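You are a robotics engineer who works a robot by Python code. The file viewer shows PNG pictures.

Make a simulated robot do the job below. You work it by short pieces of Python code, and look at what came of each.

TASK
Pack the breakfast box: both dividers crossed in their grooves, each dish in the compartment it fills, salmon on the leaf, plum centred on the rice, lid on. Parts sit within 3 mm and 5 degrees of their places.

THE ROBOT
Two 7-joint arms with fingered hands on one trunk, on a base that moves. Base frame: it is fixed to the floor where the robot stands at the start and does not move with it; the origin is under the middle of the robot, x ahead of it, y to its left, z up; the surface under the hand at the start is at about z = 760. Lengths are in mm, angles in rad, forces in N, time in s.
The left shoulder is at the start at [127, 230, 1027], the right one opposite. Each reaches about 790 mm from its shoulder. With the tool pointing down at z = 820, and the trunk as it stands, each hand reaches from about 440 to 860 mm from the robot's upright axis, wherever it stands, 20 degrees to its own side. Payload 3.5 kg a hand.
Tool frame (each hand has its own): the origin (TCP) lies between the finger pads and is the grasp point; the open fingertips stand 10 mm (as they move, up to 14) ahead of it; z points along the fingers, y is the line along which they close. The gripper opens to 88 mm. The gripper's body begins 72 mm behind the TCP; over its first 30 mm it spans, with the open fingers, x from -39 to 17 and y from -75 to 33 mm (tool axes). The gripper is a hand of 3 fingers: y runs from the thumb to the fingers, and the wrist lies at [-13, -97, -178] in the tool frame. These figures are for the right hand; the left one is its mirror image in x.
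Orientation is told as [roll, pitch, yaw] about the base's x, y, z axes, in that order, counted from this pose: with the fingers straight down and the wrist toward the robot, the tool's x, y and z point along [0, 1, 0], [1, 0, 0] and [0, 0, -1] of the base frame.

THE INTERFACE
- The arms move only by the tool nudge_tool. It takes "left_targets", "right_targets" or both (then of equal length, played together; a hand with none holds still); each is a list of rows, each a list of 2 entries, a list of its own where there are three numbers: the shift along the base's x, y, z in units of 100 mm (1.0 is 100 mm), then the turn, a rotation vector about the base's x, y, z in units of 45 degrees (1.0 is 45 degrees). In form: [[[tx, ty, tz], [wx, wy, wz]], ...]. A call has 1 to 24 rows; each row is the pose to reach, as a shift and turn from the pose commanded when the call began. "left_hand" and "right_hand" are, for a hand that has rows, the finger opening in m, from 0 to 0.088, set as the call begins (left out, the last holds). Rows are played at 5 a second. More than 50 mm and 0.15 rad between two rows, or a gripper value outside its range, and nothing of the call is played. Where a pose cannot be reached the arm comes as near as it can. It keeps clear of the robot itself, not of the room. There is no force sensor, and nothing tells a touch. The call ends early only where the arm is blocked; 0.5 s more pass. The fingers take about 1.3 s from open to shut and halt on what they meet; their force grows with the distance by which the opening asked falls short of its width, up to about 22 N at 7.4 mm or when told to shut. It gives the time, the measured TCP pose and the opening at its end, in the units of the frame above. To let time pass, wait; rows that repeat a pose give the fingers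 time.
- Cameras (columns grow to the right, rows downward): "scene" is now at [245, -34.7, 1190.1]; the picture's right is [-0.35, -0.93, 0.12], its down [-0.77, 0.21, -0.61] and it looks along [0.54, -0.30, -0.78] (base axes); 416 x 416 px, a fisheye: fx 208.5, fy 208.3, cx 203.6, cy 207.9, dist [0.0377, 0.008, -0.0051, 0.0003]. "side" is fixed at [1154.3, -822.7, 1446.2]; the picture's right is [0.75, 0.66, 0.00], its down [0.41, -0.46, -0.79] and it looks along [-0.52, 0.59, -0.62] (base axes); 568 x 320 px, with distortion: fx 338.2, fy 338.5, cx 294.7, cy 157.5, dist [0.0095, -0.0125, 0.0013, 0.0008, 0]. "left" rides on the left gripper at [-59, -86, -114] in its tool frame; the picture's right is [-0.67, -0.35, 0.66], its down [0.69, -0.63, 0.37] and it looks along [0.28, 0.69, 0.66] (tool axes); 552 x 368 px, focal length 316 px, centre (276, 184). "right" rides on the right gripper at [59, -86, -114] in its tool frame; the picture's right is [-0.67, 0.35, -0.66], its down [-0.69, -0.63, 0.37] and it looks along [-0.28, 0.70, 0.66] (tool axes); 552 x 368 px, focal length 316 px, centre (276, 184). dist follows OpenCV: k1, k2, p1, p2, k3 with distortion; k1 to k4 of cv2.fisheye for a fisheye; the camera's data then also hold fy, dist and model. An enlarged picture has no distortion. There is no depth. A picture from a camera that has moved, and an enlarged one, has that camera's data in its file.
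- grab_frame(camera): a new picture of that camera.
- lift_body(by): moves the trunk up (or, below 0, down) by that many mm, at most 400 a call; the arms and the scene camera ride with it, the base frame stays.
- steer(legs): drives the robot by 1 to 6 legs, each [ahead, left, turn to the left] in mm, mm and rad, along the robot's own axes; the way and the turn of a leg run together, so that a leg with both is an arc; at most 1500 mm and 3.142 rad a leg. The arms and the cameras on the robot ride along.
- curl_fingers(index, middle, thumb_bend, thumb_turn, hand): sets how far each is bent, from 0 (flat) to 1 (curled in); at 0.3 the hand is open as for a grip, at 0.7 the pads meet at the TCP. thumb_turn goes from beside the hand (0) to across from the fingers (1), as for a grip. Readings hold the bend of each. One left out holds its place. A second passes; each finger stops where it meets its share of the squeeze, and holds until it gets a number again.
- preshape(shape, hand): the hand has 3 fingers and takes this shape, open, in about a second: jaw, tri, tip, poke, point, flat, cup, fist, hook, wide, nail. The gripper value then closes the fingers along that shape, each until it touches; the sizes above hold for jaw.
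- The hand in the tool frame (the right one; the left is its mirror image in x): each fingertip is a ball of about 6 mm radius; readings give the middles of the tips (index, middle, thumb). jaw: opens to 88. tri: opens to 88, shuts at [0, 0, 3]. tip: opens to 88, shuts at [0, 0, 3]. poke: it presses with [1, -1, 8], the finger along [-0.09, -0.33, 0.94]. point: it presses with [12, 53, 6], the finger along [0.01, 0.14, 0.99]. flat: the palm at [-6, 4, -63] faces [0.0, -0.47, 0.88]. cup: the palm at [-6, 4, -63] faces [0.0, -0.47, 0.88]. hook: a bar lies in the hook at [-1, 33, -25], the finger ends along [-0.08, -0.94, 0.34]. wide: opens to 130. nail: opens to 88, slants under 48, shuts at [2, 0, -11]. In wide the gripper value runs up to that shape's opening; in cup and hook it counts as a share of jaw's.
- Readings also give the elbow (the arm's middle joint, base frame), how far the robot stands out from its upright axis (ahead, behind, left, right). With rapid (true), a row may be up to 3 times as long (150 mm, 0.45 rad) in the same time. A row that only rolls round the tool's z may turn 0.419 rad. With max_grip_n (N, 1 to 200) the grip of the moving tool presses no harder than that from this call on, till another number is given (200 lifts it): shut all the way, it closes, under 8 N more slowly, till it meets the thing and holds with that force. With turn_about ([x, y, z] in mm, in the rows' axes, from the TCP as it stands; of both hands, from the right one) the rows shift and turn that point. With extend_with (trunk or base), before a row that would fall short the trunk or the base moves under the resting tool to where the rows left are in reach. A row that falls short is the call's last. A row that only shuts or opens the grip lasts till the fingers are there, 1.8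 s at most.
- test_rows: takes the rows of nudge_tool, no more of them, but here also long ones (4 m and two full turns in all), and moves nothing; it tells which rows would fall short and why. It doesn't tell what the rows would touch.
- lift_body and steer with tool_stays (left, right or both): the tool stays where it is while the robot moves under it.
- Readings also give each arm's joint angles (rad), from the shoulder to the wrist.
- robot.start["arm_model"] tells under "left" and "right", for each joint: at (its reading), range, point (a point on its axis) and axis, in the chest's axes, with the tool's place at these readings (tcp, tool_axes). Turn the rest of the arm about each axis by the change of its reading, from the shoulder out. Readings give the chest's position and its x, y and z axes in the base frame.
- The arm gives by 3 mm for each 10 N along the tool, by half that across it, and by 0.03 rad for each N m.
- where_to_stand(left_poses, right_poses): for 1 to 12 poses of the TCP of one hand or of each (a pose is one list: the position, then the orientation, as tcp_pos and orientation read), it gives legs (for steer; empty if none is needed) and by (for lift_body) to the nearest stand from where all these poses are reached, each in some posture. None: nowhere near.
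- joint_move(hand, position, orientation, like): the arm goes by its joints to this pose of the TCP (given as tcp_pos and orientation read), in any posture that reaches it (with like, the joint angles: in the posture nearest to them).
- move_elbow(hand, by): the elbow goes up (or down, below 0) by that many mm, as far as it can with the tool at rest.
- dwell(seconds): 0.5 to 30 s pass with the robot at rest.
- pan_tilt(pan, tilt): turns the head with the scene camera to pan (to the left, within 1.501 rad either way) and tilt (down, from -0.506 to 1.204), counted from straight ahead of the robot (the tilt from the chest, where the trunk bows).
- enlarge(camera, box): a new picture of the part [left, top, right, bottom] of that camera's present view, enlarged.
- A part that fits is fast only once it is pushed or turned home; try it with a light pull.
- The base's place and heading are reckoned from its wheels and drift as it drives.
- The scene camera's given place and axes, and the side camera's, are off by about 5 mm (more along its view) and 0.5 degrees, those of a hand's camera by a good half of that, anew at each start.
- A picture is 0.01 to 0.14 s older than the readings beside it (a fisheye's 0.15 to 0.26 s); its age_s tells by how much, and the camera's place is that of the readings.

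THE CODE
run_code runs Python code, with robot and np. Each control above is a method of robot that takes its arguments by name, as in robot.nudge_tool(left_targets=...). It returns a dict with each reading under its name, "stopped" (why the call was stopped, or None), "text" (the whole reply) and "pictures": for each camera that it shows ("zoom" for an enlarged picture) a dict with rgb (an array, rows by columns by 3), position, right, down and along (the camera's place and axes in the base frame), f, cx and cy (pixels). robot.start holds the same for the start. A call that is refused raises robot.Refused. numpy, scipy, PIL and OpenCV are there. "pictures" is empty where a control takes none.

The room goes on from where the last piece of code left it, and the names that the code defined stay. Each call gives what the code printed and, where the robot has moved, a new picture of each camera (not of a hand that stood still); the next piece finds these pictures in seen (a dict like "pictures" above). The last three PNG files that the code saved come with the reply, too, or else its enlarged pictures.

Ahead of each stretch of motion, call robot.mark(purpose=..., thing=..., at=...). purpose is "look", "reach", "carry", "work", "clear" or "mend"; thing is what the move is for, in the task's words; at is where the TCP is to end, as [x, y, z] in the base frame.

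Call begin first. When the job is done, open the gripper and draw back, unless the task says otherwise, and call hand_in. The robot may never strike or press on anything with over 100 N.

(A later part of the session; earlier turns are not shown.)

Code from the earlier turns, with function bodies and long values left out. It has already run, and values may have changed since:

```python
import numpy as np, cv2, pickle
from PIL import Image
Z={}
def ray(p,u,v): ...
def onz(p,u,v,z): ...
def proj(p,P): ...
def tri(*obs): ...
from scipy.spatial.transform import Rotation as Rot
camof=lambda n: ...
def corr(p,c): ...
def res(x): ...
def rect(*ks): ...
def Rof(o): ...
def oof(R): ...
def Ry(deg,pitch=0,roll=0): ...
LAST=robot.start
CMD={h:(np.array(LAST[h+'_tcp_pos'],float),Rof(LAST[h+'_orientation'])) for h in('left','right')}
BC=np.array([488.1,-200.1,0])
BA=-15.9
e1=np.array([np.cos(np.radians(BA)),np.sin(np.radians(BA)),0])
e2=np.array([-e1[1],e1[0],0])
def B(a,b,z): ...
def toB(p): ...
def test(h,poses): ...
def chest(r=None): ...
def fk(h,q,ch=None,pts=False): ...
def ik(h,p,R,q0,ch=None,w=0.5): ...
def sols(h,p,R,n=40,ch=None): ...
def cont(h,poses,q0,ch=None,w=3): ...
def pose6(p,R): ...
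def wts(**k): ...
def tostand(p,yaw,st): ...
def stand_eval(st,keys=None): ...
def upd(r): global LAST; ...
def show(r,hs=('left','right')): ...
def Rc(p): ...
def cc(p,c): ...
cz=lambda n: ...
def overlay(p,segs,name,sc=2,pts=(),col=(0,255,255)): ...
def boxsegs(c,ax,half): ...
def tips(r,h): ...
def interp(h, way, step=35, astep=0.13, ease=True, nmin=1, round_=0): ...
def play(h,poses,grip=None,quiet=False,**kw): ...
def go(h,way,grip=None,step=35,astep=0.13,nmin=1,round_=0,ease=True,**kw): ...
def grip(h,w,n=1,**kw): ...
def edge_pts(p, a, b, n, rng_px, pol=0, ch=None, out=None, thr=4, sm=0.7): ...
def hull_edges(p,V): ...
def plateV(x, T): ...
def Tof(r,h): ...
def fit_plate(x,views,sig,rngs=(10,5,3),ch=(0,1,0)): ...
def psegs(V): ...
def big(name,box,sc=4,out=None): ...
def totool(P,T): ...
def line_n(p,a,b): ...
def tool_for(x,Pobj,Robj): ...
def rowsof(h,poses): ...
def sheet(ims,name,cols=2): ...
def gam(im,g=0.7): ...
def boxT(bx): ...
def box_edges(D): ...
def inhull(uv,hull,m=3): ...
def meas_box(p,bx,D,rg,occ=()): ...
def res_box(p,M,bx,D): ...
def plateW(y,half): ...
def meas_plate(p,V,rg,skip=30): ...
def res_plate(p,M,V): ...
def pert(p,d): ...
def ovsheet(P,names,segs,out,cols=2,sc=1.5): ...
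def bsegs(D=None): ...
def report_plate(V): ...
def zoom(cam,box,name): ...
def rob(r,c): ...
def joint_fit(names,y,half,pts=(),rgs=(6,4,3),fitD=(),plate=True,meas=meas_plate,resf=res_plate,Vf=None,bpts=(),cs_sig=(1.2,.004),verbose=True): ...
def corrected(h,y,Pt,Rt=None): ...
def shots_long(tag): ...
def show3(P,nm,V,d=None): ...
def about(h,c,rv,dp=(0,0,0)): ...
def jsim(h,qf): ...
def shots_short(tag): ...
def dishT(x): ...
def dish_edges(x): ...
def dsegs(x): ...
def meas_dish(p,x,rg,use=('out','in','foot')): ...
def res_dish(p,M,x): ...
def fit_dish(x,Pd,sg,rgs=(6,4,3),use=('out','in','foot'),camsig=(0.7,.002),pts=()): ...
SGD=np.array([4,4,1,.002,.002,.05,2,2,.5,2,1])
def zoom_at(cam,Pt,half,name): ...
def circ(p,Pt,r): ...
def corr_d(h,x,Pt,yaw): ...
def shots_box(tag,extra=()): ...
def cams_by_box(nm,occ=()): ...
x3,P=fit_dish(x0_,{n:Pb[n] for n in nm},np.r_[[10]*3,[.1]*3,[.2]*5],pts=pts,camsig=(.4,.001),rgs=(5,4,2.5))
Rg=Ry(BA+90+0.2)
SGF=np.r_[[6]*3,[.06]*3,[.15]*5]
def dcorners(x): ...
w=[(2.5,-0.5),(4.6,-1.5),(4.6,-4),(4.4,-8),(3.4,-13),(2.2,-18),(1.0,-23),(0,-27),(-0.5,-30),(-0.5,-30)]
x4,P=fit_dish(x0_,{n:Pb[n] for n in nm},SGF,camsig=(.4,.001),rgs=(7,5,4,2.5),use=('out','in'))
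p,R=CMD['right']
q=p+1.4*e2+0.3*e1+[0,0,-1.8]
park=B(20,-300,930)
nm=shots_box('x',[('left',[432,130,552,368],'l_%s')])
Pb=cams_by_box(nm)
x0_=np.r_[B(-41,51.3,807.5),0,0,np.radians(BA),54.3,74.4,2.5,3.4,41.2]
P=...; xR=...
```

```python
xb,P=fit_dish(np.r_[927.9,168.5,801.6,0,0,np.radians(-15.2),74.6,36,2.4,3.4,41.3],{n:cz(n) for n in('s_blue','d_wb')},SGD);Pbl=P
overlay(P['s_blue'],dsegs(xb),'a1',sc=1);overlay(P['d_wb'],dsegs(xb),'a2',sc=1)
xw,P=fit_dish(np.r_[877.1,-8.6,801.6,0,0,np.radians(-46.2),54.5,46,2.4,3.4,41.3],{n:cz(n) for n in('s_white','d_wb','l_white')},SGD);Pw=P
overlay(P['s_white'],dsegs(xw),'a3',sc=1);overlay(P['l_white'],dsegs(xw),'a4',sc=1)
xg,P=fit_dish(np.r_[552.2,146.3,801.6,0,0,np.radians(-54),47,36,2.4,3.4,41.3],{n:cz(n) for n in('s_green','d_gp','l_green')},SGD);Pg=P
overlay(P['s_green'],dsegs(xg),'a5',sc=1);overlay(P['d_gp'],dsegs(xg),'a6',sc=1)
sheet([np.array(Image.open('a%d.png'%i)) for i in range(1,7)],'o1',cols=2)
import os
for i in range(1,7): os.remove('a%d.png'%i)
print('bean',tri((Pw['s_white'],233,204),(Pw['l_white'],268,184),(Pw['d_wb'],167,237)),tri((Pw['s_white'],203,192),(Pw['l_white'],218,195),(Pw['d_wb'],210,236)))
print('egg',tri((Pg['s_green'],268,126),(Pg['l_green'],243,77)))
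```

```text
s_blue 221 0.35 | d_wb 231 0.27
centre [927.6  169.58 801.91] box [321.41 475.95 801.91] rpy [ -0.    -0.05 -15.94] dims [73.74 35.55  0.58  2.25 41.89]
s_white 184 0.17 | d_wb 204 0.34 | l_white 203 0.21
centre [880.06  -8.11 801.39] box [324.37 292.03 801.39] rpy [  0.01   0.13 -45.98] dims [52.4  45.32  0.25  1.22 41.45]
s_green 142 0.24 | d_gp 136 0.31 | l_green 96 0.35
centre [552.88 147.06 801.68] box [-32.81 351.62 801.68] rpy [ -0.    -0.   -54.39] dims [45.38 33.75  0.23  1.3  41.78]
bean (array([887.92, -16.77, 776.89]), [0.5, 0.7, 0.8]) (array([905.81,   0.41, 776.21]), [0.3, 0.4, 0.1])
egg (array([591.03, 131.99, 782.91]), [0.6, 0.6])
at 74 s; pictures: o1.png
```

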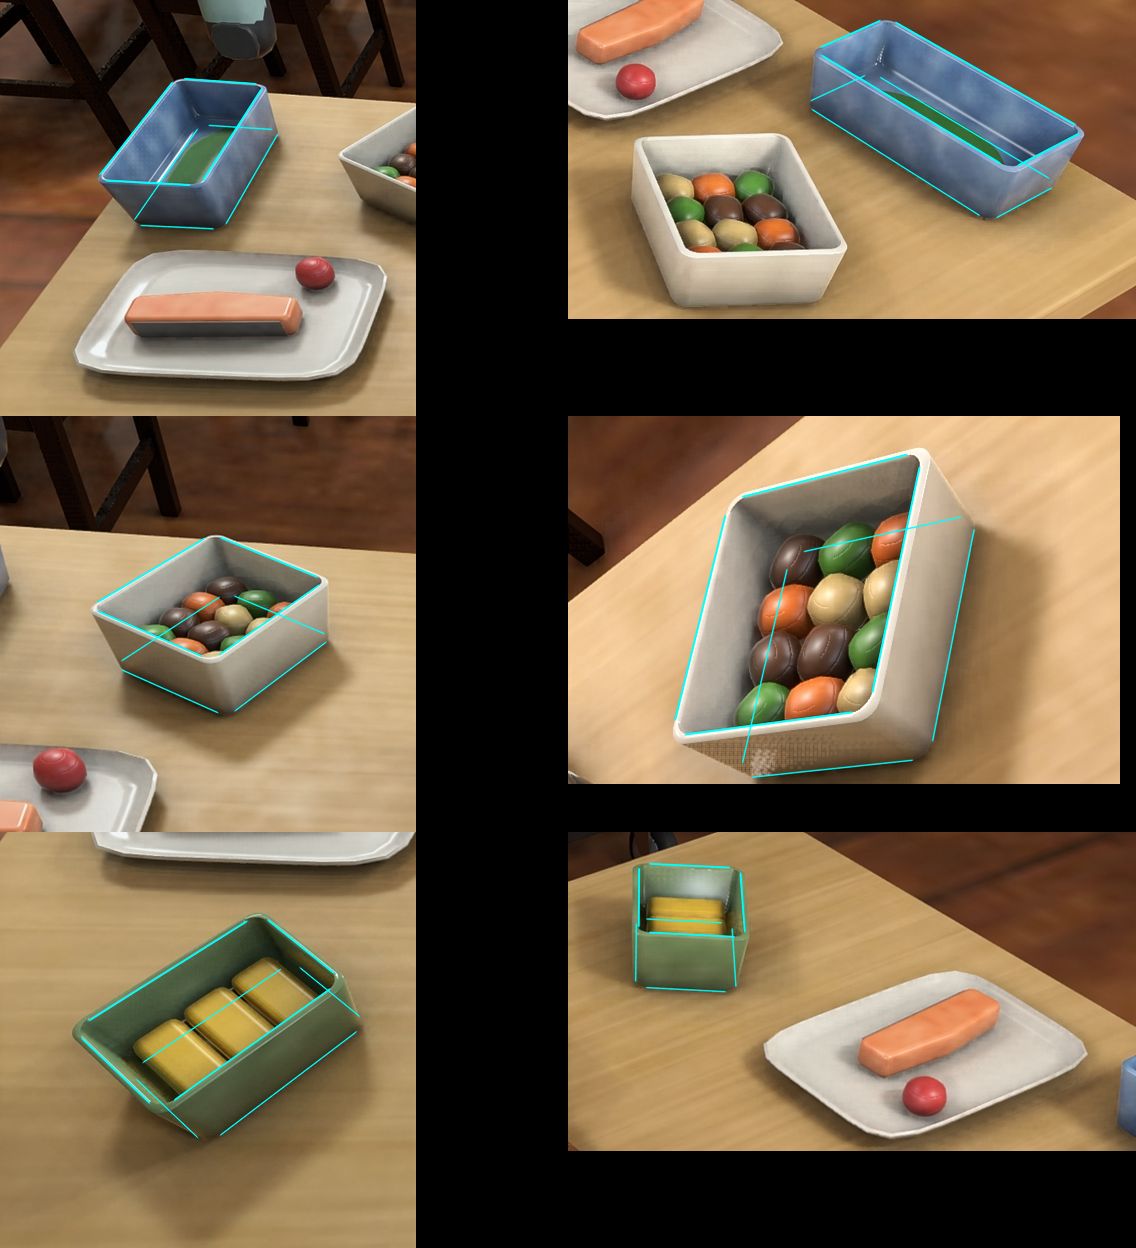

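```python
dirv=lambda a:np.array([np.cos(np.radians(a)),np.sin(np.radians(a)),0])
it2={'blueP':('left',B(395,476,797),-16),'blueQ':('left',B(59,-23,803),-106),'blueQh':('left',B(59,-23,870),-106),
'whiteP':('left',np.array([917,-46,797]),-46),'whiteQ':('left',B(12,-79,803),-16),'whiteQh':('left',B(12,-79,870),-16),
'greenP':('left',np.array([524,126,797]),36),'greenP2':('left',np.array([582,168,797]),-144),'greenQ':('left',B(24,-79,812),-16),'greenQh':('left',B(24,-79,870),-16),
'salmonP':('left',np.array([735,130,775]),-16),'salmonP2':('left',np.array([735,130,765]),-106),'salmonQ':('left',B(59,51,780),-16),'salmonQ2':('left',B(59,51,770),-106),'plumP':('left',np.array([763,87,778]),-30),'plumQ':('left',B(-41,51,800),-30),
'lidP':('right',np.array([606,-557,783]),-106),'lidP2':('right',np.array([606,-557,783]),74),'lidQ':('right',B(0,0,840),-16)}
def q_st(sb,hd,keys):
    w=B(sb[0],sb[1],0);st=(w[0],w[1],hd);a={}
    for k in keys:
        h,p,y_=it2[k];q,yy=tostand(p,y_,st);a.setdefault(h+'_poses',[]).append(pose6(q,Ry(yy)))
    r=robot.where_to_stand(**a);return r.get('legs'),r.get('by')
for sb,hd in(((-420,240),-16),((-420,300),-16),((-420,200),-20)): print(sb,hd,'blueP',q_st(sb,hd,['blueP']),q_st(sb,hd,['blueP','blueQ']))
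for sb,hd in(((-420,80),-16),((-420,40),-16),((-420,0),-16),((-425,80),-26),((-425,130),-26)):
    print(sb,hd)
    for ks in(['blueQ','blueQh'],['whiteP'],['whiteQ','whiteQh'],['whiteP','whiteQ','whiteQh','blueQ','blueQh'],['greenP','greenQ','greenQh'],['greenP2','greenQ'],['salmonP','salmonQ','plumP','plumQ'],['salmonP2','salmonQ2'],['lidP','lidQ'],['lidP2','lidQ']): print('   ',ks,q_st(sb,hd,ks))
```

```text
(-420, 240) -16 blueP ([[75.0, 0.0, 0.0]], -100.0) ([[75.0, 0.0, 0.0]], -100.0)
(-420, 300) -16 blueP ([[75.0, 0.0, 0.0]], -100.0) ([[75.0, -75.0, 0.0]], -100.0)
(-420, 200) -20 blueP ([[75.0, 0.0, 0.0]], -100.0) ([[75.0, 0.0, 0.0]], -100.0)
(-420, 80) -16
    ['blueQ', 'blueQh'] ([], 0.0)
    ['whiteP'] ([[75.0, 0.0, 0.0]], -100.0)
    ['whiteQ', 'whiteQh'] ([], 0.0)
    ['whiteP', 'whiteQ', 'whiteQh', 'blueQ', 'blueQh'] ([[75.0, 0.0, 0.0], [0.0, 0.0, -0.262]], 0.0)
    ['greenP', 'greenQ', 'greenQh'] ([[-75.0, -75.0, 0.0]], 0.0)
    ['greenP2', 'greenQ'] ([], 0.0)
    ['salmonP', 'salmonQ', 'plumP', 'plumQ'] ([], 0.0)
    ['salmonP2', 'salmonQ2'] ([], -100.0)
    ['lidP', 'lidQ'] ([[75.0, -75.0, 0.0]], 0.0)
    ['lidP2', 'lidQ'] ([[75.0, -75.0, 0.0]], 0.0)
(-420, 40) -16
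    ['blueQ', 'blueQh'] ([], 0.0)
    ['whiteP'] ([[75.0, 0.0, 0.0]], -100.0)
    ['whiteQ', 'whiteQh'] ([], 0.0)
    ['whiteP', 'whiteQ', 'whiteQh', 'blueQ', 'blueQh'] ([[75.0, 0.0, 0.0], [0.0, 0.0, -0.262]], 0.0)
    ['greenP', 'greenQ', 'greenQh'] ([], 100.0)
    ['greenP2', 'greenQ'] ([], 0.0)
    ['salmonP', 'salmonQ', 'plumP', 'plumQ'] ([], 0.0)
    ['salmonP2', 'salmonQ2'] ([], -100.0)
    ['lidP', 'lidQ'] ([[75.0, -75.0, 0.0]], 0.0)
    ['lidP2', 'lidQ'] ([[75.0, -75.0, 0.0]], 0.0)
(-420, 0) -16
    ['blueQ', 'blueQh'] ([], 0.0)
    ['whiteP'] ([[75.0, 0.0, 0.0]], -100.0)
    ['whiteQ', 'whiteQh'] ([], 0.0)
    ['whiteP', 'whiteQ', 'whiteQh', 'blueQ', 'blueQh'] ([[75.0, 0.0, 0.0], [0.0, 0.0, -0.262]], 0.0)
    ['greenP', 'greenQ', 'greenQh'] ([], 100.0)
    ['greenP2', 'greenQ'] ([], 0.0)
    ['salmonP', 'salmonQ', 'plumP', 'plumQ'] ([[0.0, 75.0, 0.0]], 0.0)
    ['salmonP2', 'salmonQ2'] ([], -100.0)
    ['lidP', 'lidQ'] ([[75.0, 0.0, 0.0]], 0.0)
    ['lidP2', 'lidQ'] ([[75.0, 0.0, 0.0]], 0.0)
(-425, 80) -26
    ['blueQ', 'blueQh'] ([], 0.0)
    ['whiteP'] ([[75.0, 75.0, 0.0]], 0.0)
    ['whiteQ', 'whiteQh'] ([], 0.0)
    ['whiteP', 'whiteQ', 'whiteQh', 'blueQ', 'blueQh'] ([[75.0, 0.0, 0.0]], 0.0)
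    ['greenP', 'greenQ', 'greenQh'] ([], 100.0)
    ['greenP2', 'greenQ'] ([], 0.0)
    ['salmonP', 'salmonQ', 'plumP', 'plumQ'] ([], 0.0)
    ['salmonP2', 'salmonQ2'] ([], 0.0)
    ['lidP', 'lidQ'] ([[75.0, 0.0, 0.0]], 0.0)
    ['lidP2', 'lidQ'] ([[75.0, -75.0, 0.0], [0.0, 0.0, 0.262]], 0.0)
(-425, 130) -26
    ['blueQ', 'blueQh'] ([], 0.0)
    ['whiteP'] ([[75.0, 75.0, 0.0]], 0.0)
    ['whiteQ', 'whiteQh'] ([], 0.0)
    ['whiteP', 'whiteQ', 'whiteQh', 'blueQ', 'blueQh'] ([[75.0, 0.0, 0.0]], 0.0)
    ['greenP', 'greenQ', 'greenQh'] ([[-75.0, -75.0, 0.0]], 0.0)
    ['greenP2', 'greenQ'] ([], 0.0)
    ['salmonP', 'salmonQ', 'plumP', 'plumQ'] ([], 0.0)
    ['salmonP2', 'salmonQ2'] ([], 0.0)
    ['lidP', 'lidQ'] ([[75.0, -75.0, 0.0]], 0.0)
    ['lidP2', 'lidQ'] ([[75.0, -150.0, 0.0], [0.0, 0.0, 0.262]], 0.0)
at 74 s; pictures: scene, side
```

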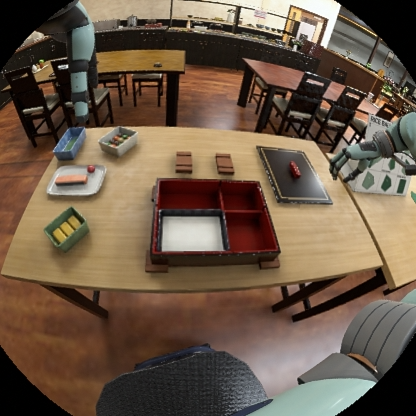

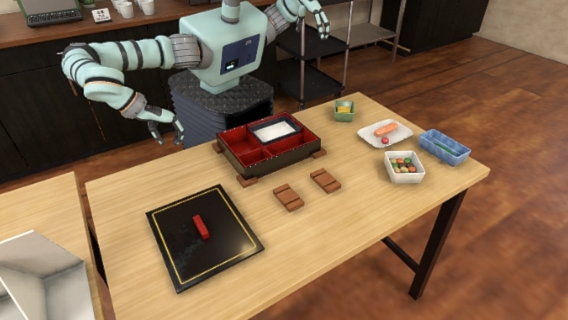

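```python
zoom('scene',[150,325,260,400],'s_col');zoom('side',[200,80,290,140],'d_col')
for a,b in(((268,139),(262/2,131/2)),((243,139),(345/2,105/2)),((301,166),(175/2,124/2))): print(tri((cz('s_base'),*a),(cz('d_x'),*b)))
def tq(sb,hd,h,poses):
    w=B(sb[0],sb[1],0);st=(w[0]-0.5,w[1]+3.2,hd);Q=[]
    for p,y_ in poses:
        q,yy=tostand(p,y_,st);Q.append((q,Ry(yy)))
    t=robot.test_rows(**{h+'_targets':rowsof(h,Q)})['text'].split('\n')[0];print('  ',t[:260])
up=np.array([0,0,80])
for sb,hd in(((-415,240),-16),((-415,200),-16),((-415,160),-16),((-415,160),-22)):
    print(sb,hd);P_=it2['blueP'][1];Q_=it2['blueQ'][1]
    tq(sb,hd,'left',[(P_+up,-16),(P_,-16)]);tq(sb,hd,'left',[(B(200,250,880),-60),(Q_+up,-106),(Q_,-106)])
    tq(sb,hd,'left',[(it2['whiteP'][1]+up,-46),(it2['whiteP'][1],-46)]);tq(sb,hd,'left',[(it2['whiteQ'][1]+up,-16),(it2['whiteQ'][1],-16)])
```

```text
(array([ 206.69, -123.67,  751.19]), [3.1, 3.1])
(array([222.08, -85.78, 756.01]), [0.5, 0.5])
(array([ 166.7 , -152.26,  753.06]), [1.2, 1.2])
(-415, 240) -16
   every row is in reach
   every row is in reach
   left hand would fall short: row 1, 2 (row 1: the arm is stretched; short by 7.0 mm and 0.017 rad; the last pose is in reach with the trunk moved by -100.0 mm; with extend_with the robot looks for a place from which the rows are in reach)
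   left hand would fall short: row 1, 2 (row 1: the arm would meet the robot's body; short by 149.0 mm and 0.0 rad; no clear posture reaches the last pose from here; it does with the base -141.0 mm ahead and -141.0 to the left; with extend_with the robot looks fo
(-415, 200) -16
   every row is in reach
   every row is in reach
   every row is in reach
   left hand would fall short: row 1, 2 (row 1: the arm would meet the robot's body; short by 91.0 mm and 0.0 rad; no clear posture reaches the last pose from here; it does with the base -71.0 mm ahead and -71.0 to the left; it does with the tool turned by [-0.52
(-415, 160) -16
   every row is in reach
   every row is in reach
   every row is in reach
   left hand would fall short: row 1, 2 (row 1: the arm would meet the robot's body; short by 35.0 mm and 0.0 rad; the last pose is in reach with the trunk moved by 50.0 mm; with extend_with the robot looks for a place from which the rows are in reach)
(-415, 160) -22
   every row is in reach
   every row is in reach
   every row is in reach
   every row is in reach
at 74 s; pictures: scene, side, 434_zoom.png, 435_zoom.png
```

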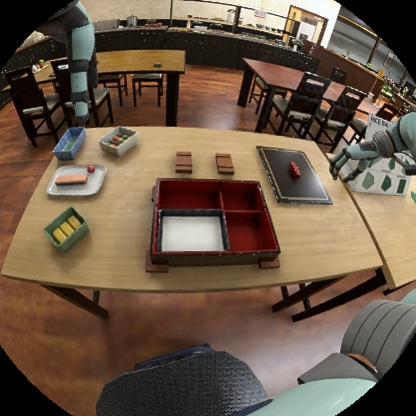

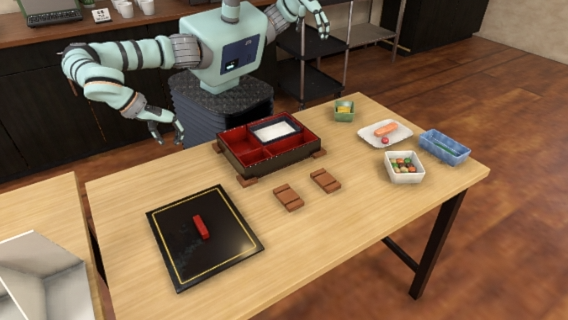

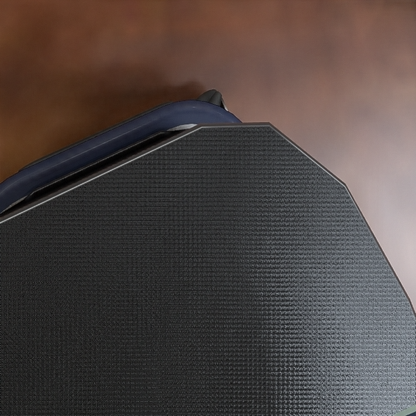

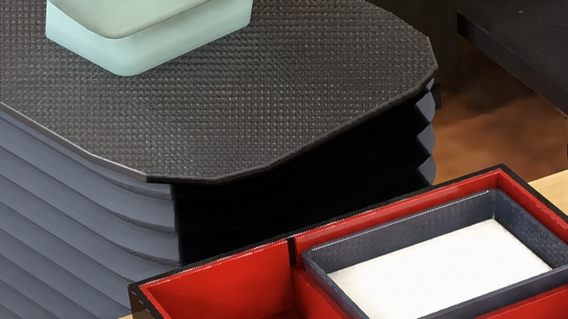

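```python
def tq(sb,hd,h,poses,tag=''):
    w=B(sb[0],sb[1],0);st=(w[0]-0.5,w[1]+3.2,hd);Q=[]
    for p,y_ in poses:
        q,yy=tostand(p,y_,st);Q.append((q,Ry(yy)))
    t=robot.test_rows(**{h+'_targets':rowsof(h,Q)})['text'].split('\n')[0];print('  ',tag,t[:200].replace('hand would fall short',''))
def G(k): return it2[k][1]
for sb,hd in(((-418,150),-22),((-418,125),-20),((-418,100),-18)):
    print(sb,hd)
    tq(sb,hd,'left',[(G('blueP')+[0,0,60],-16),(G('blueP'),-16),(G('blueP')+[0,0,60],-16),(B(200,250,870),-60),(G('blueQh'),-106),(G('blueQ'),-106)],'blue')
    tq(sb,hd,'left',[(G('whiteP')+[0,0,60],-46),(G('whiteP'),-46),(G('whiteP')+[0,0,60],-46),(G('whiteQh'),-16),(G('whiteQ'),-16)],'white')
    tq(sb,hd,'left',[(G('greenP')+[0,0,60],36),(G('greenP'),36),(G('greenP')+[0,0,60],36),(G('greenQh'),-16),(G('greenQ'),-16)],'green')
    tq(sb,hd,'left',[(G('greenP2')+[0,0,60],-70),(G('greenP2')+[0,0,60],-144),(G('greenP2'),-144),(G('greenP2')+[0,0,60],-144),(B(0,150,870),-80),(G('greenQh'),-16),(G('greenQ'),-16)],'green2')
    tq(sb,hd,'left',[(G('salmonP'),-16),(G('salmonQ'),-16),(G('plumP'),-30),(G('plumQ'),-30)],'salmon')
    tq(sb,hd,'left',[(G('salmonP2'),-106),(G('salmonQ2'),-106)],'salmon2')
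    tq(sb,hd,'right',[(G('lidP2')+[0,0,60],74),(G('lidP2'),74),(G('lidQ')+[0,0,30],-16),(G('lidQ'),-16)],'lid2')
    tq(sb,hd,'right',[(G('lidP2')+[0,0,100],-16),(G('lidP2')+[0,0,60],-106),(G('lidP2'),-106),(G('lidQ')+[0,0,30],-16),(G('lidQ'),-16)],'lid')
```

```text
(-418, 150) -22
   blue every row is in reach
   white every row is in reach
   green left : row 1, 2, 3, 4, 5 (row 1: joint 4, 7 at its end (1 is at the shoulder); short by 104.0 mm and 0.297 rad; another posture of the arm reaches the last pose; with extend_with 
   green2 every row is in reach
   salmon every row is in reach
   salmon2 every row is in reach
   lid2 right : row 1, 2, 3 (row 1: joint 3, 5 at its end (1 is at the shoulder); short by 218.0 mm and 0.541 rad; another posture of the arm reaches the last pose; with extend_with the r
   lid every row is in reach
(-418, 125) -20
   blue every row is in reach
   white every row is in reach
   green left : row 1, 2, 3, 4, 5 (row 1: joint 4, 7 at its end (1 is at the shoulder); short by 113.0 mm and 0.297 rad; another posture of the arm reaches the last pose; with extend_with 
   green2 left : row 2, 4 (row 2: joint 5 at its end (1 is at the shoulder); short by 2.0 mm and 0.052 rad; another posture of the arm reaches the last pose; with extend_with the robot look
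   salmon every row is in reach
   salmon2 every row is in reach
   lid2 right : row 1, 2, 3 (row 1: joint 3, 5 at its end (1 is at the shoulder); short by 203.0 mm and 0.506 rad; another posture of the arm reaches the last pose; with extend_with the r
   lid every row is in reach
(-418, 100) -18
   blue left : row 1, 2, 3 (row 1: the arm is stretched; short by 12.0 mm and 0.0 rad; another posture of the arm reaches the last pose; with extend_with the robot looks for a place from 
   white every row is in reach
   green left : row 1, 2, 3, 4, 5 (row 1: joint 4 at its end (1 is at the shoulder); short by 119.0 mm and 0.314 rad; another posture of the arm reaches the last pose; with extend_with the
   green2 left : row 2, 4 (row 2: joint 5 at its end (1 is at the shoulder); short by 2.0 mm and 0.157 rad; another posture of the arm reaches the last pose; with extend_with the robot look
   salmon every row is in reach
   salmon2 every row is in reach
   lid2 right : row 1, 2, 3 (row 1: joint 3, 5 at its end (1 is at the shoulder); short by 189.0 mm and 0.471 rad; another posture of the arm reaches the last pose; with extend_with the r
   lid every row is in reach
at 74 s; pictures: scene, side
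```

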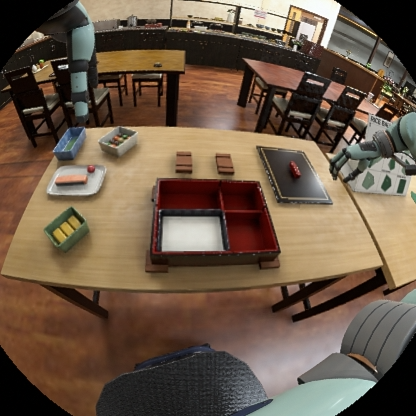

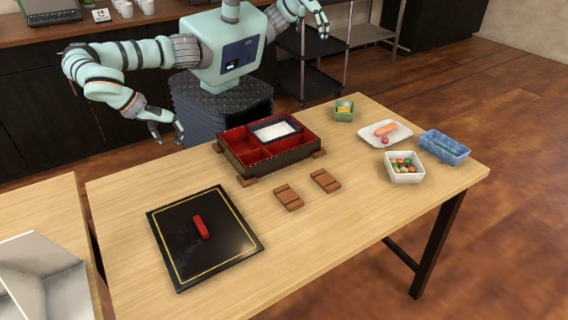

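```python
x0_,y0_,h0=LAST['robot x, y, heading'];w=B(-418,150,0);th=np.radians(-22)-h0
D=np.array([[np.cos(h0),np.sin(h0)],[-np.sin(h0),np.cos(h0)]])@(w[:2]-[x0_,y0_])
M=np.array([[np.sin(th),-(1-np.cos(th))],[1-np.cos(th),np.sin(th)]])/th
v=np.linalg.solve(M,D);print(w,v,th)
robot.mark(purpose='reach',thing='dish with the leaf',at=B(395,476,797).tolist())
r=robot.steer(legs=[[float(v[0]),float(v[1]),float(th)]]);upd(r);show(r)
r=robot.pan_tilt(pan=0.15,tilt=0.68);upd(r);show(r)
for h in('left','right'): CMD[h]=Tof(LAST,h)
```

```text
[127.19  58.68   0.  ] [113.34  85.33] -0.3859724354387525
t 76.3 stopped None
left [584.8, -127.1, 1101.5] [0.17, 0.06, -22.57] open 87.6 q [2.56, 0.87, -1.37, 1.74, 2.31, -1.97, 2.07] tips [[-4.7, 48.5, 1.7], [9.0, 49.1, 3.3], [0.8, -50.5, 0.7]]
right [332.1, -559.7, 930.3] [0.29, 0.0, 32.31] open 20.3 q [2.26, 2.19, -1.86, 1.67, 2.79, -1.61, -0.59] tips [[5.4, 16.2, 2.4], [-8.8, 16.8, 3.9], [-0.6, -16.9, 2.0]]
chest [193.9, 30.4, 1010.3] base [131.8, 58.8, -0.395]
t 77.6 stopped None
left [584.9, -127.2, 1101.3] [0.17, 0.06, -22.57] open 87.6 q [2.56, 0.87, -1.37, 1.74, 2.31, -1.97, 2.07] tips [[-4.7, 48.5, 1.7], [9.0, 49.1, 3.3], [0.8, -50.5, 0.7]]
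right [332.3, -559.7, 930.2] [0.29, 0.0, 32.31] open 20.3 q [2.26, 2.19, -1.86, 1.67, 2.79, -1.61, -0.59] tips [[5.4, 16.2, 2.4], [-8.8, 16.8, 3.9], [-0.6, -16.9, 2.0]]
chest [193.9, 30.4, 1010.3] base [131.7, 58.8, -0.395]
at 78 s; pictures: scene, right, left, side
```

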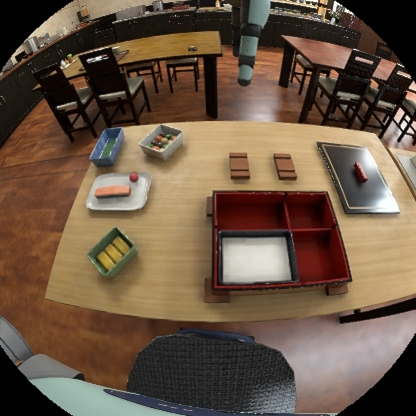

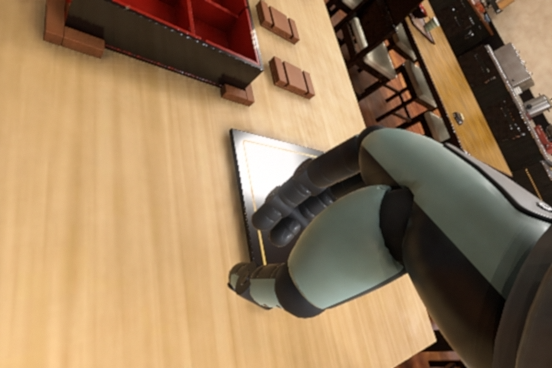

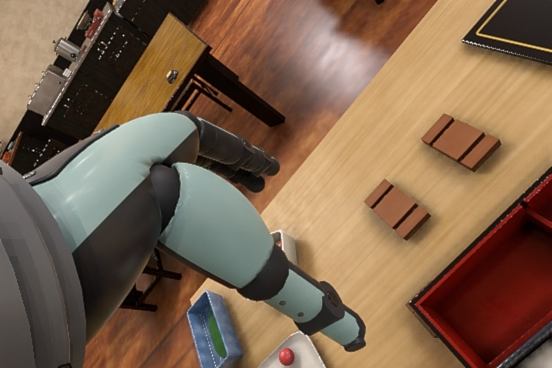

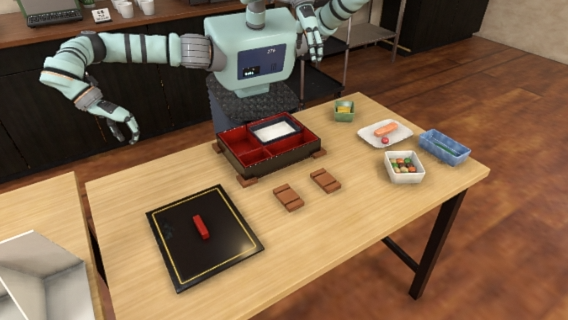

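```python
WT=np.zeros(4)  # x,y,z,yaw about the box: reported frame -> my world
def Wm(w=None):
    w=WT if w is None else w;R=Rot.from_rotvec([0,0,w[3]]).as_matrix();return R,BC+w[:3]-R@BC
def wcam(p,w=None):
    R,t=Wm(w);q=dict(p);q['position']=R@p['position']+t
    for k in('right','down','along'): q[k]=R@p[k]
    return q
ZOLD=set(Z)
def cz(n):
    p=cc(Z[n],camof(n))
    return p if n[0]=='d' or Z[n].get('old') else wcam(p)
for n in Z: Z[n]['old']=True
zoom('scene',[200,180,290,300],'s_L');zoom('scene',[270,180,360,300],'s_R');zoom('scene',[84,118,190,215],'s_far');zoom('scene',[80,220,146,286],'s_gr')
zoom('left',[400,160,552,368],'l_B');zoom('left',[170,280,302,368],'l_bl');zoom('right',[30,0,280,120],'r_B')
xb=np.r_[927.6,169.4,801.7,0,0,np.radians(-15.7),74.8,36.8,2.6,3.5,41.3];xw=np.r_[879.6,-8.3,801.6,0,0,np.radians(-46.0),54.8,46.8,2.6,3.5,41.3];xg=np.r_[552.7,146.9,801.7,0,0,np.radians(-54.3),46.8,36.8,2.6,3.5,41.3]
sg_=bsegs()+dsegs(xb)+dsegs(xw)+dsegs(xg)
ovsheet({n:cz(n) for n in('s_L','s_R','s_far','s_gr')},['s_L','s_R','s_far','s_gr'],sg_,'o1',sc=1.3)
ovsheet({n:cz(n) for n in('l_B','l_bl','r_B')},['l_B','l_bl','r_B'],sg_,'o2',sc=1)
```

```text
at 78 s; pictures: o1.png, o2.png
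```

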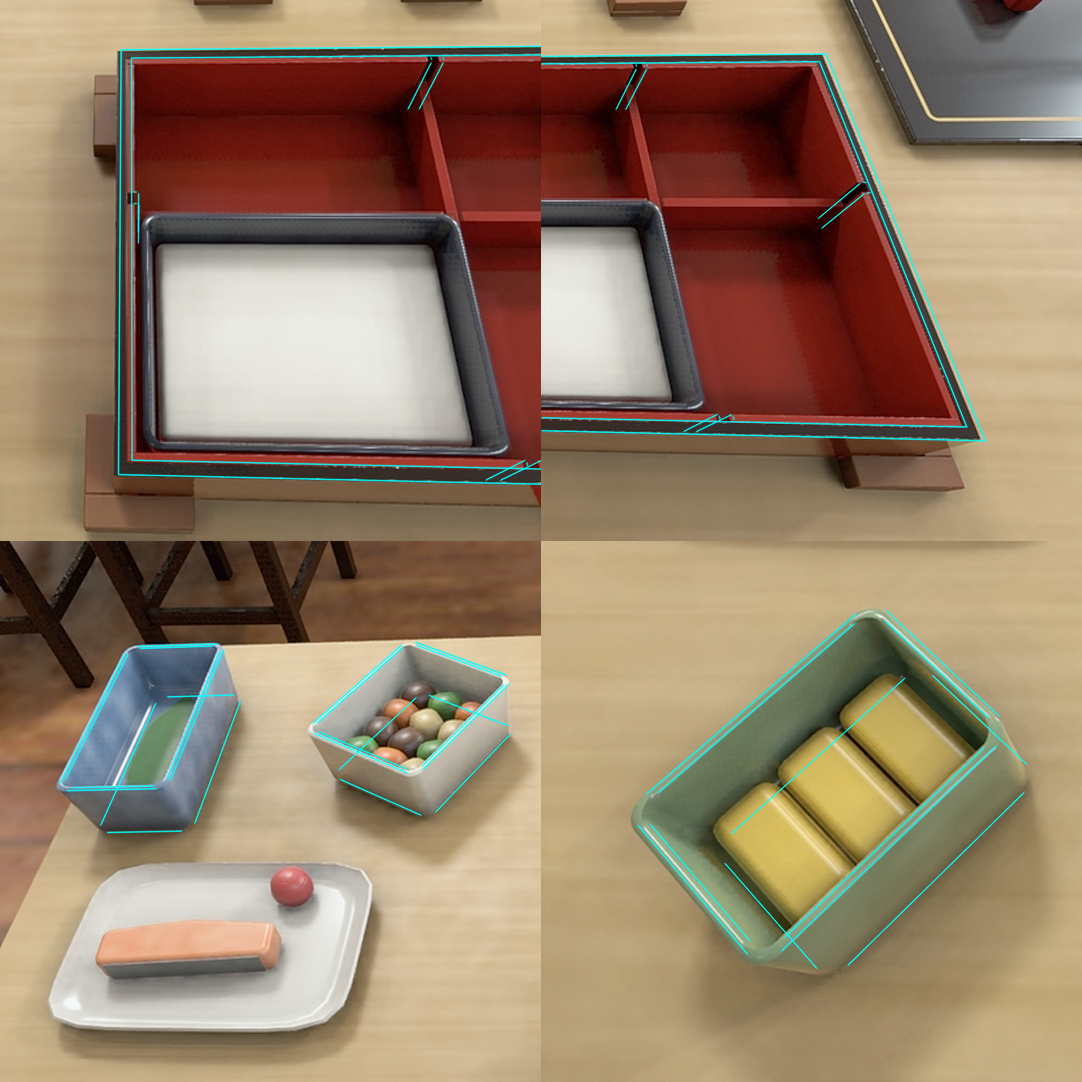

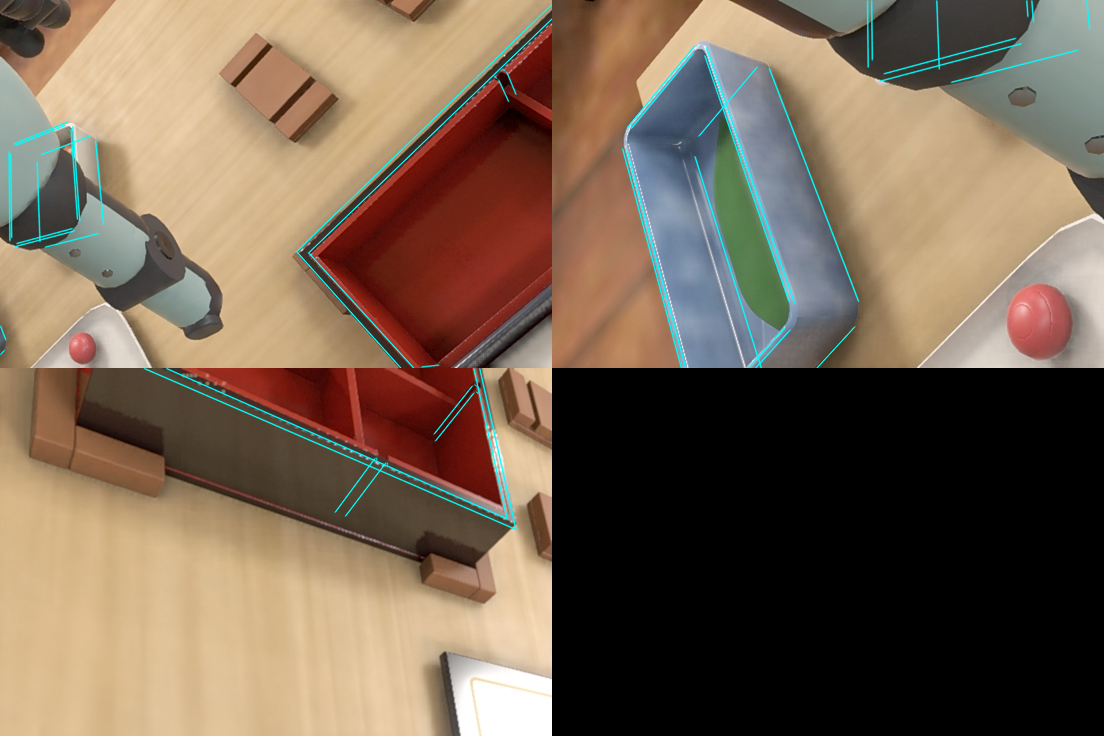

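```python
def meas_dish(p,x,rg,use=('out','in','foot')):
    M=[];hue=DISHHUE
    for k,(a,b,tag,n) in enumerate(dish_edges(x)):
        if tag not in use: continue
        o,R=dishT(x);v=p['position']-(a+b)/2;v/=np.linalg.norm(v);face=v@n-(v@R[:,2])*x[9]/x[10]
        if tag=='foot' and face<0.1: continue
        mid=(a+b)/2
        if (mid-p['position'])@p['along']<20: continue
        if tag=='in': ch,pol,out=(1,1,1),1,proj(p,mid-n*10)
        elif tag=='out' and face>0.1: ch,pol,out=(1,1,1),-1,proj(p,mid-n*10)
        elif tag=='out': ch,pol,out=hue,-1,proj(p,mid-n*10)
        else: ch,pol,out=hue,-1,proj(p,mid+R[:,2]*10)
        for t,uv,nn,m in edge_pts(p,a,b,int(np.linalg.norm(a-b)/3),rg,pol,ch,out,thr=8): M.append((k,t,uv,nn))
    return M
HUE={'blue':(-1,0,1),'green':(-1,1,0),'white':(-0.5,0,1.2)}
DISHHUE=HUE['blue'];SGP=np.array([3,3,.5,.002,.002,.03,.5,.5,.2,.3,.3])
xb,P=fit_dish(xb,{n:cz(n) for n in('s_blue','d_wb','s_far','l_bl')},SGP,rgs=(5,3,2.5))
yb=np.degrees(xb[5]);gb=xb[:3]+dirv(yb)*(xb[6]-2+1.3);gb[2]=801
robot.mark(purpose='reach',thing='dish with the leaf',at=gb.tolist())
p,R=CMD['left']
rows=interp('left',[(gb+[-50,-30,85],Ry(yb)),(gb+[0,0,40],Ry(yb)),(gb,Ry(yb))],step=42,round_=40)
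rows=rows[:-2]+[(gb+[0,0,z],Ry(yb)) for z in(30,16,6,0,0)]
print([np.round(q).tolist() for q,_ in rows])
r=robot.test_rows(left_targets=rowsof('left',rows));print(r['text'])
```

```text
s_blue 306 0.21 | d_wb 307 0.56 | s_far 307 0.14 | l_bl 254 0.76
centre [928.36 169.26 801.66] box [322.23 475.84 801.66] rpy [  0.05   0.03 -15.95] dims [74.82 36.66  3.    3.89 40.98]
[[601.0, -116.0, 1092.0], [631.0, -96.0, 1074.0], [661.0, -76.0, 1056.0], [691.0, -56.0, 1039.0], [721.0, -35.0, 1021.0], [751.0, -15.0, 1003.0], [781.0, 5.0, 986.0], [811.0, 25.0, 968.0], [841.0, 45.0, 950.0], [871.0, 66.0, 933.0], [901.0, 86.0, 915.0], [930.0, 106.0, 897.0], [959.0, 124.0, 876.0], [985.0, 140.0, 850.0], [1000.0, 149.0, 831.0], [1000.0, 149.0, 817.0], [1000.0, 149.0, 807.0], [1000.0, 149.0, 801.0], [1000.0, 149.0, 801.0]]
every row is in reach
left fingertips at the last pose, as now bent (base frame): [[1046.0, 133.0, 801.0], [1050.0, 146.0, 800.0], [952.0, 165.0, 802.0]]
at 78 s; pictures: scene, side
```

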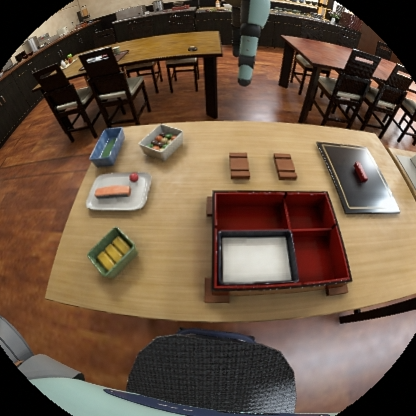

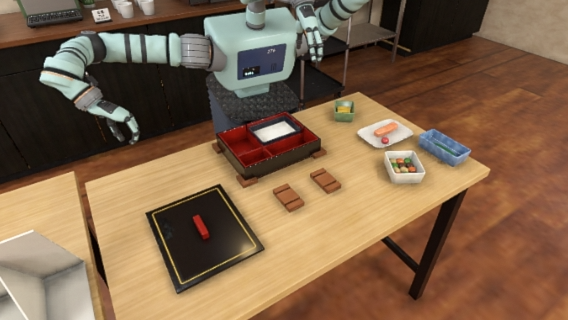

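```python
play('left',rows,0.03)
def tipviews(h,tag,dish,cams_=('side','scene')):
    tp=tips(LAST,h);ims=[]
    for cam in list(cams_)+[h]:
        n={'side':'d','scene':'s','left':'l','right':'r'}[cam]+'_'+tag
        zoom_at(cam,tp.mean(0),{'side':22,'scene':22}.get(cam,110),n)
        p=cz(n);p['rgb']=gam(p['rgb'],.75);overlay(p,sum([circ(p,t,6) for t in tp],[])+dish,'tmp',sc=1);ims.append(np.array(Image.open('tmp.png')))
    os.remove('tmp.png');sheet(ims,'o1');print('tips',tp.round(1).tolist())
tipviews('left','bp',dsegs(xb)[:8])
```

```text
t 82.4 stopped None
left [999.9, 150.1, 803.2] [-0.06, 0.0, -15.99] open 28.6 q [1.58, 1.03, -1.14, 0.73, 1.7, -1.04, 0.48] tips [[-5.2, 20.6, 4.2], [9.5, 21.9, 3.8], [-0.2, -22.5, 1.7]]
chest [194.1, 31.8, 1009.9] base [131.7, 58.8, -0.395]
tips [[1018.3, 139.4, 799.0], [1023.6, 153.2, 799.4], [978.2, 156.1, 801.5]]
at 82 s; pictures: scene, left, side, o1.png
```

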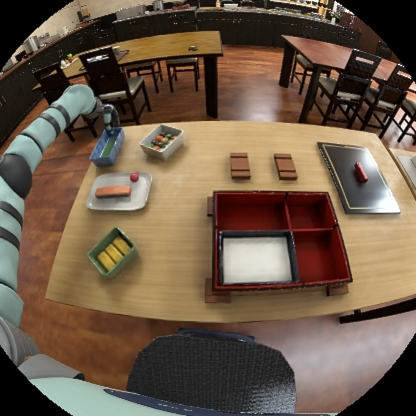

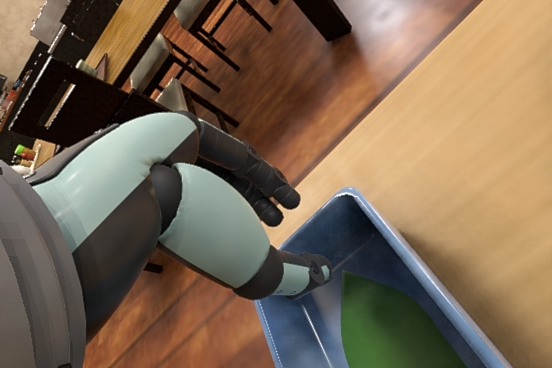

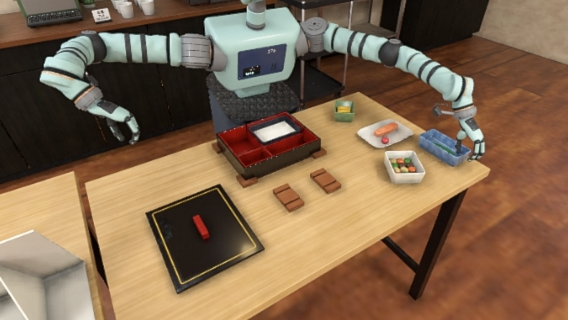

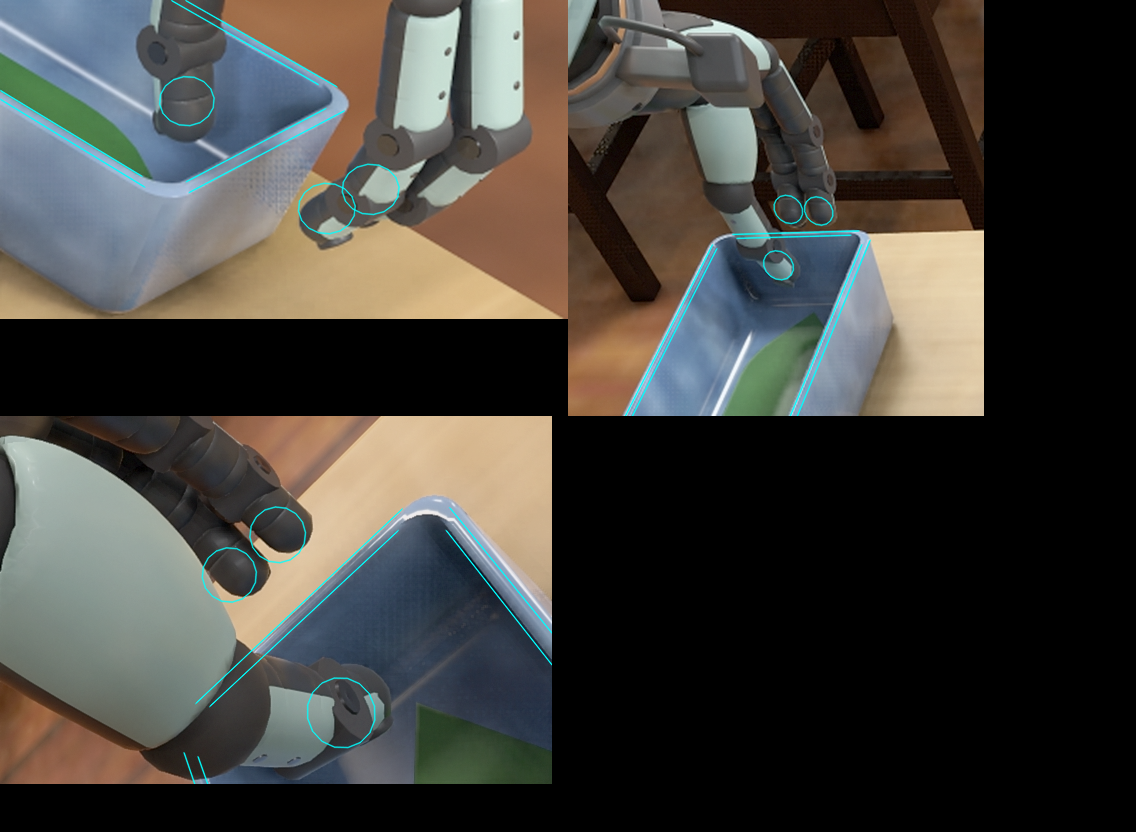

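```python
p,R=CMD['left'];q=p-2.2*e1-2.5*e2+[0,0,-5]
play('left',[(p*0.4+q*0.6,R),(q,R)])
grip('left',0.0)
robot.mark(purpose='carry',thing='dish with the leaf',at=B(59,-23,803).tolist())
play('left',[(q+[0,0,z],R) for z in(3,9,16,21,22,22)])
def dishviews(tag,c,hs=('left',)):
    nm=[]
    for cam in('side','scene')+tuple(hs):
        n={'side':'d','scene':'s','left':'l','right':'r'}[cam]+'_'+tag;nm.append(n)
        if cam in('left','right'): zoom(cam,[0,0,552,368],n)
        else: zoom_at(cam,c,{'side':47,'scene':35}[cam],n)
    return nm
nm=dishviews('bl',xb[:3])
ovsheet({n:cz(n) for n in nm},nm,dsegs(xb),'o1',sc=1)
```

```text
t 83.1 stopped None
left [998.9, 149.8, 797.3] [-0.06, 0.11, -15.99] open 28.6 q [1.57, 1.03, -1.14, 0.74, 1.69, -1.03, 0.49] tips [[-5.2, 20.6, 4.2], [9.5, 21.9, 3.8], [-0.2, -22.5, 1.7]]
chest [194.2, 31.8, 1009.9] base [131.7, 58.8, -0.395]
t 85.1 stopped None
left [999.0, 149.8, 797.1] [-0.11, 0.11, -15.99] open 0.0 q [1.57, 1.03, -1.14, 0.74, 1.69, -1.03, 0.49] tips [[-5.2, 2.7, 4.2], [9.9, 4.0, 2.1], [-0.1, -6.3, 1.8]]
chest [194.4, 31.7, 1009.9] base [131.7, 58.8, -0.395]
t 86.4 stopped None
left [997.5, 150.7, 818.9] [-0.11, 0.0, -15.87] open 0.0 q [1.6, 1.05, -1.13, 0.76, 1.7, -1.08, 0.51] tips [[-5.7, 3.0, 2.7], [9.3, 3.3, 2.5], [-0.4, -8.2, 1.7]]
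chest [194.6, 31.7, 1009.9] base [131.7, 58.8, -0.395]
at 86 s; pictures: scene, left, side, o1.png
```

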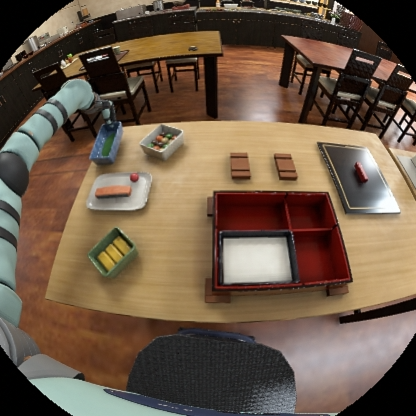

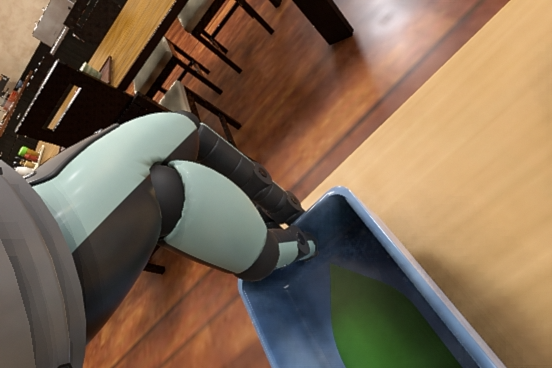

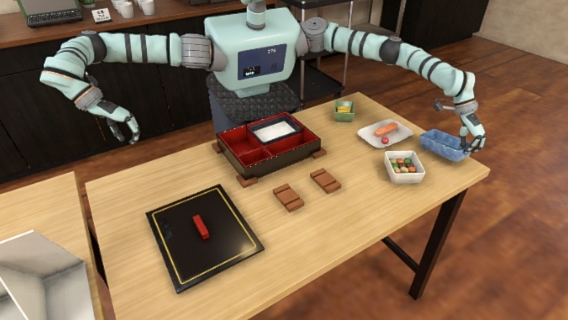

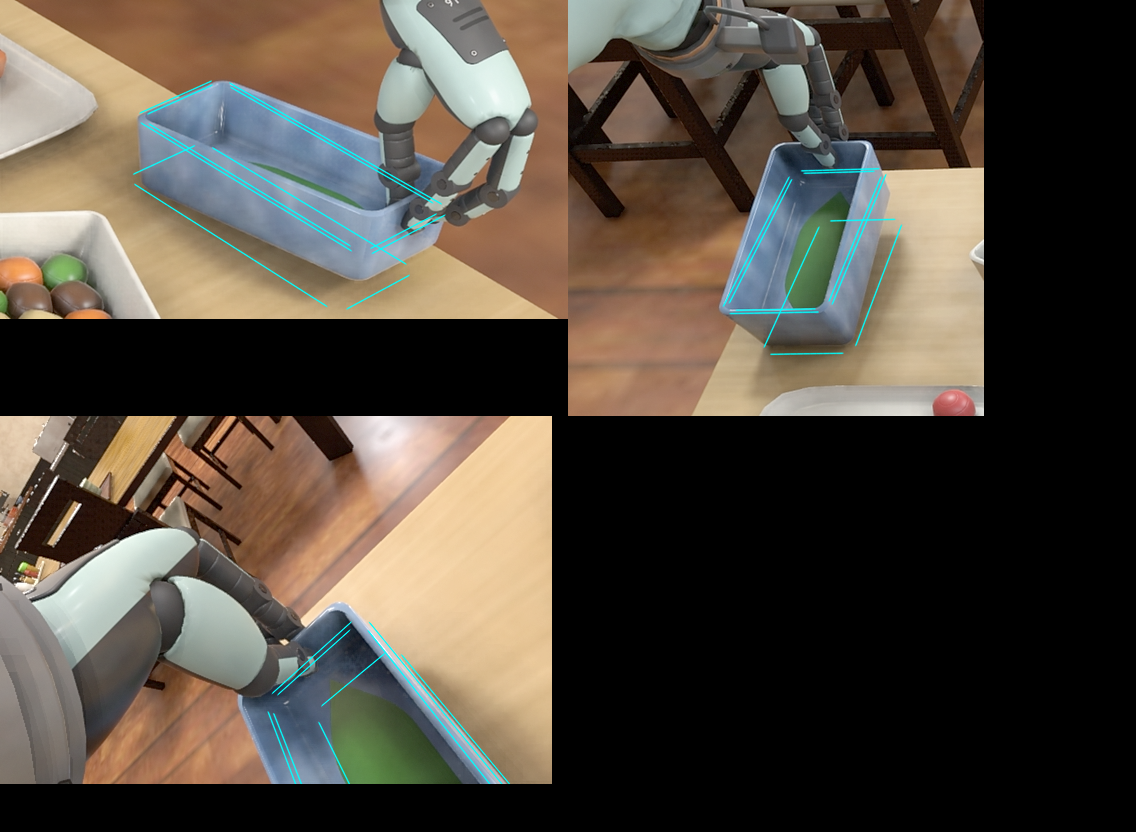

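```python
play('left',[(q+[0,0,z],R) for z in(27,35,43,50,52,52)])
nm=dishviews('bm',xb[:3]+[0,0,20])
def hinge(x,ang,dz):
    o,Rd=dishT(x);c=o+Rd@[x[6]-2,0,-8];D=Rot.from_rotvec(Rd[:,1]*-np.radians(ang)).as_matrix()
    return np.r_[c+D@(o-c)+[0,0,dz],Rot.from_matrix(D@Rd).as_rotvec(),x[6:]]
ovsheet({n:cz(n) for n in nm},nm,dsegs(hinge(xb,15,52)),'o1',sc=1)
```

```text
t 87.8 stopped None
left [998.3, 150.2, 848.3] [-0.11, -0.06, -15.99] open 0.0 q [1.66, 1.08, -1.18, 0.78, 1.75, -1.13, 0.54] tips [[-5.1, 1.2, 2.5], [9.3, 3.3, 2.5], [0.8, -8.3, 1.7]]
chest [195.5, 31.3, 1010.6] base [131.7, 58.8, -0.395]
at 88 s; pictures: scene, left, side, o1.png
```

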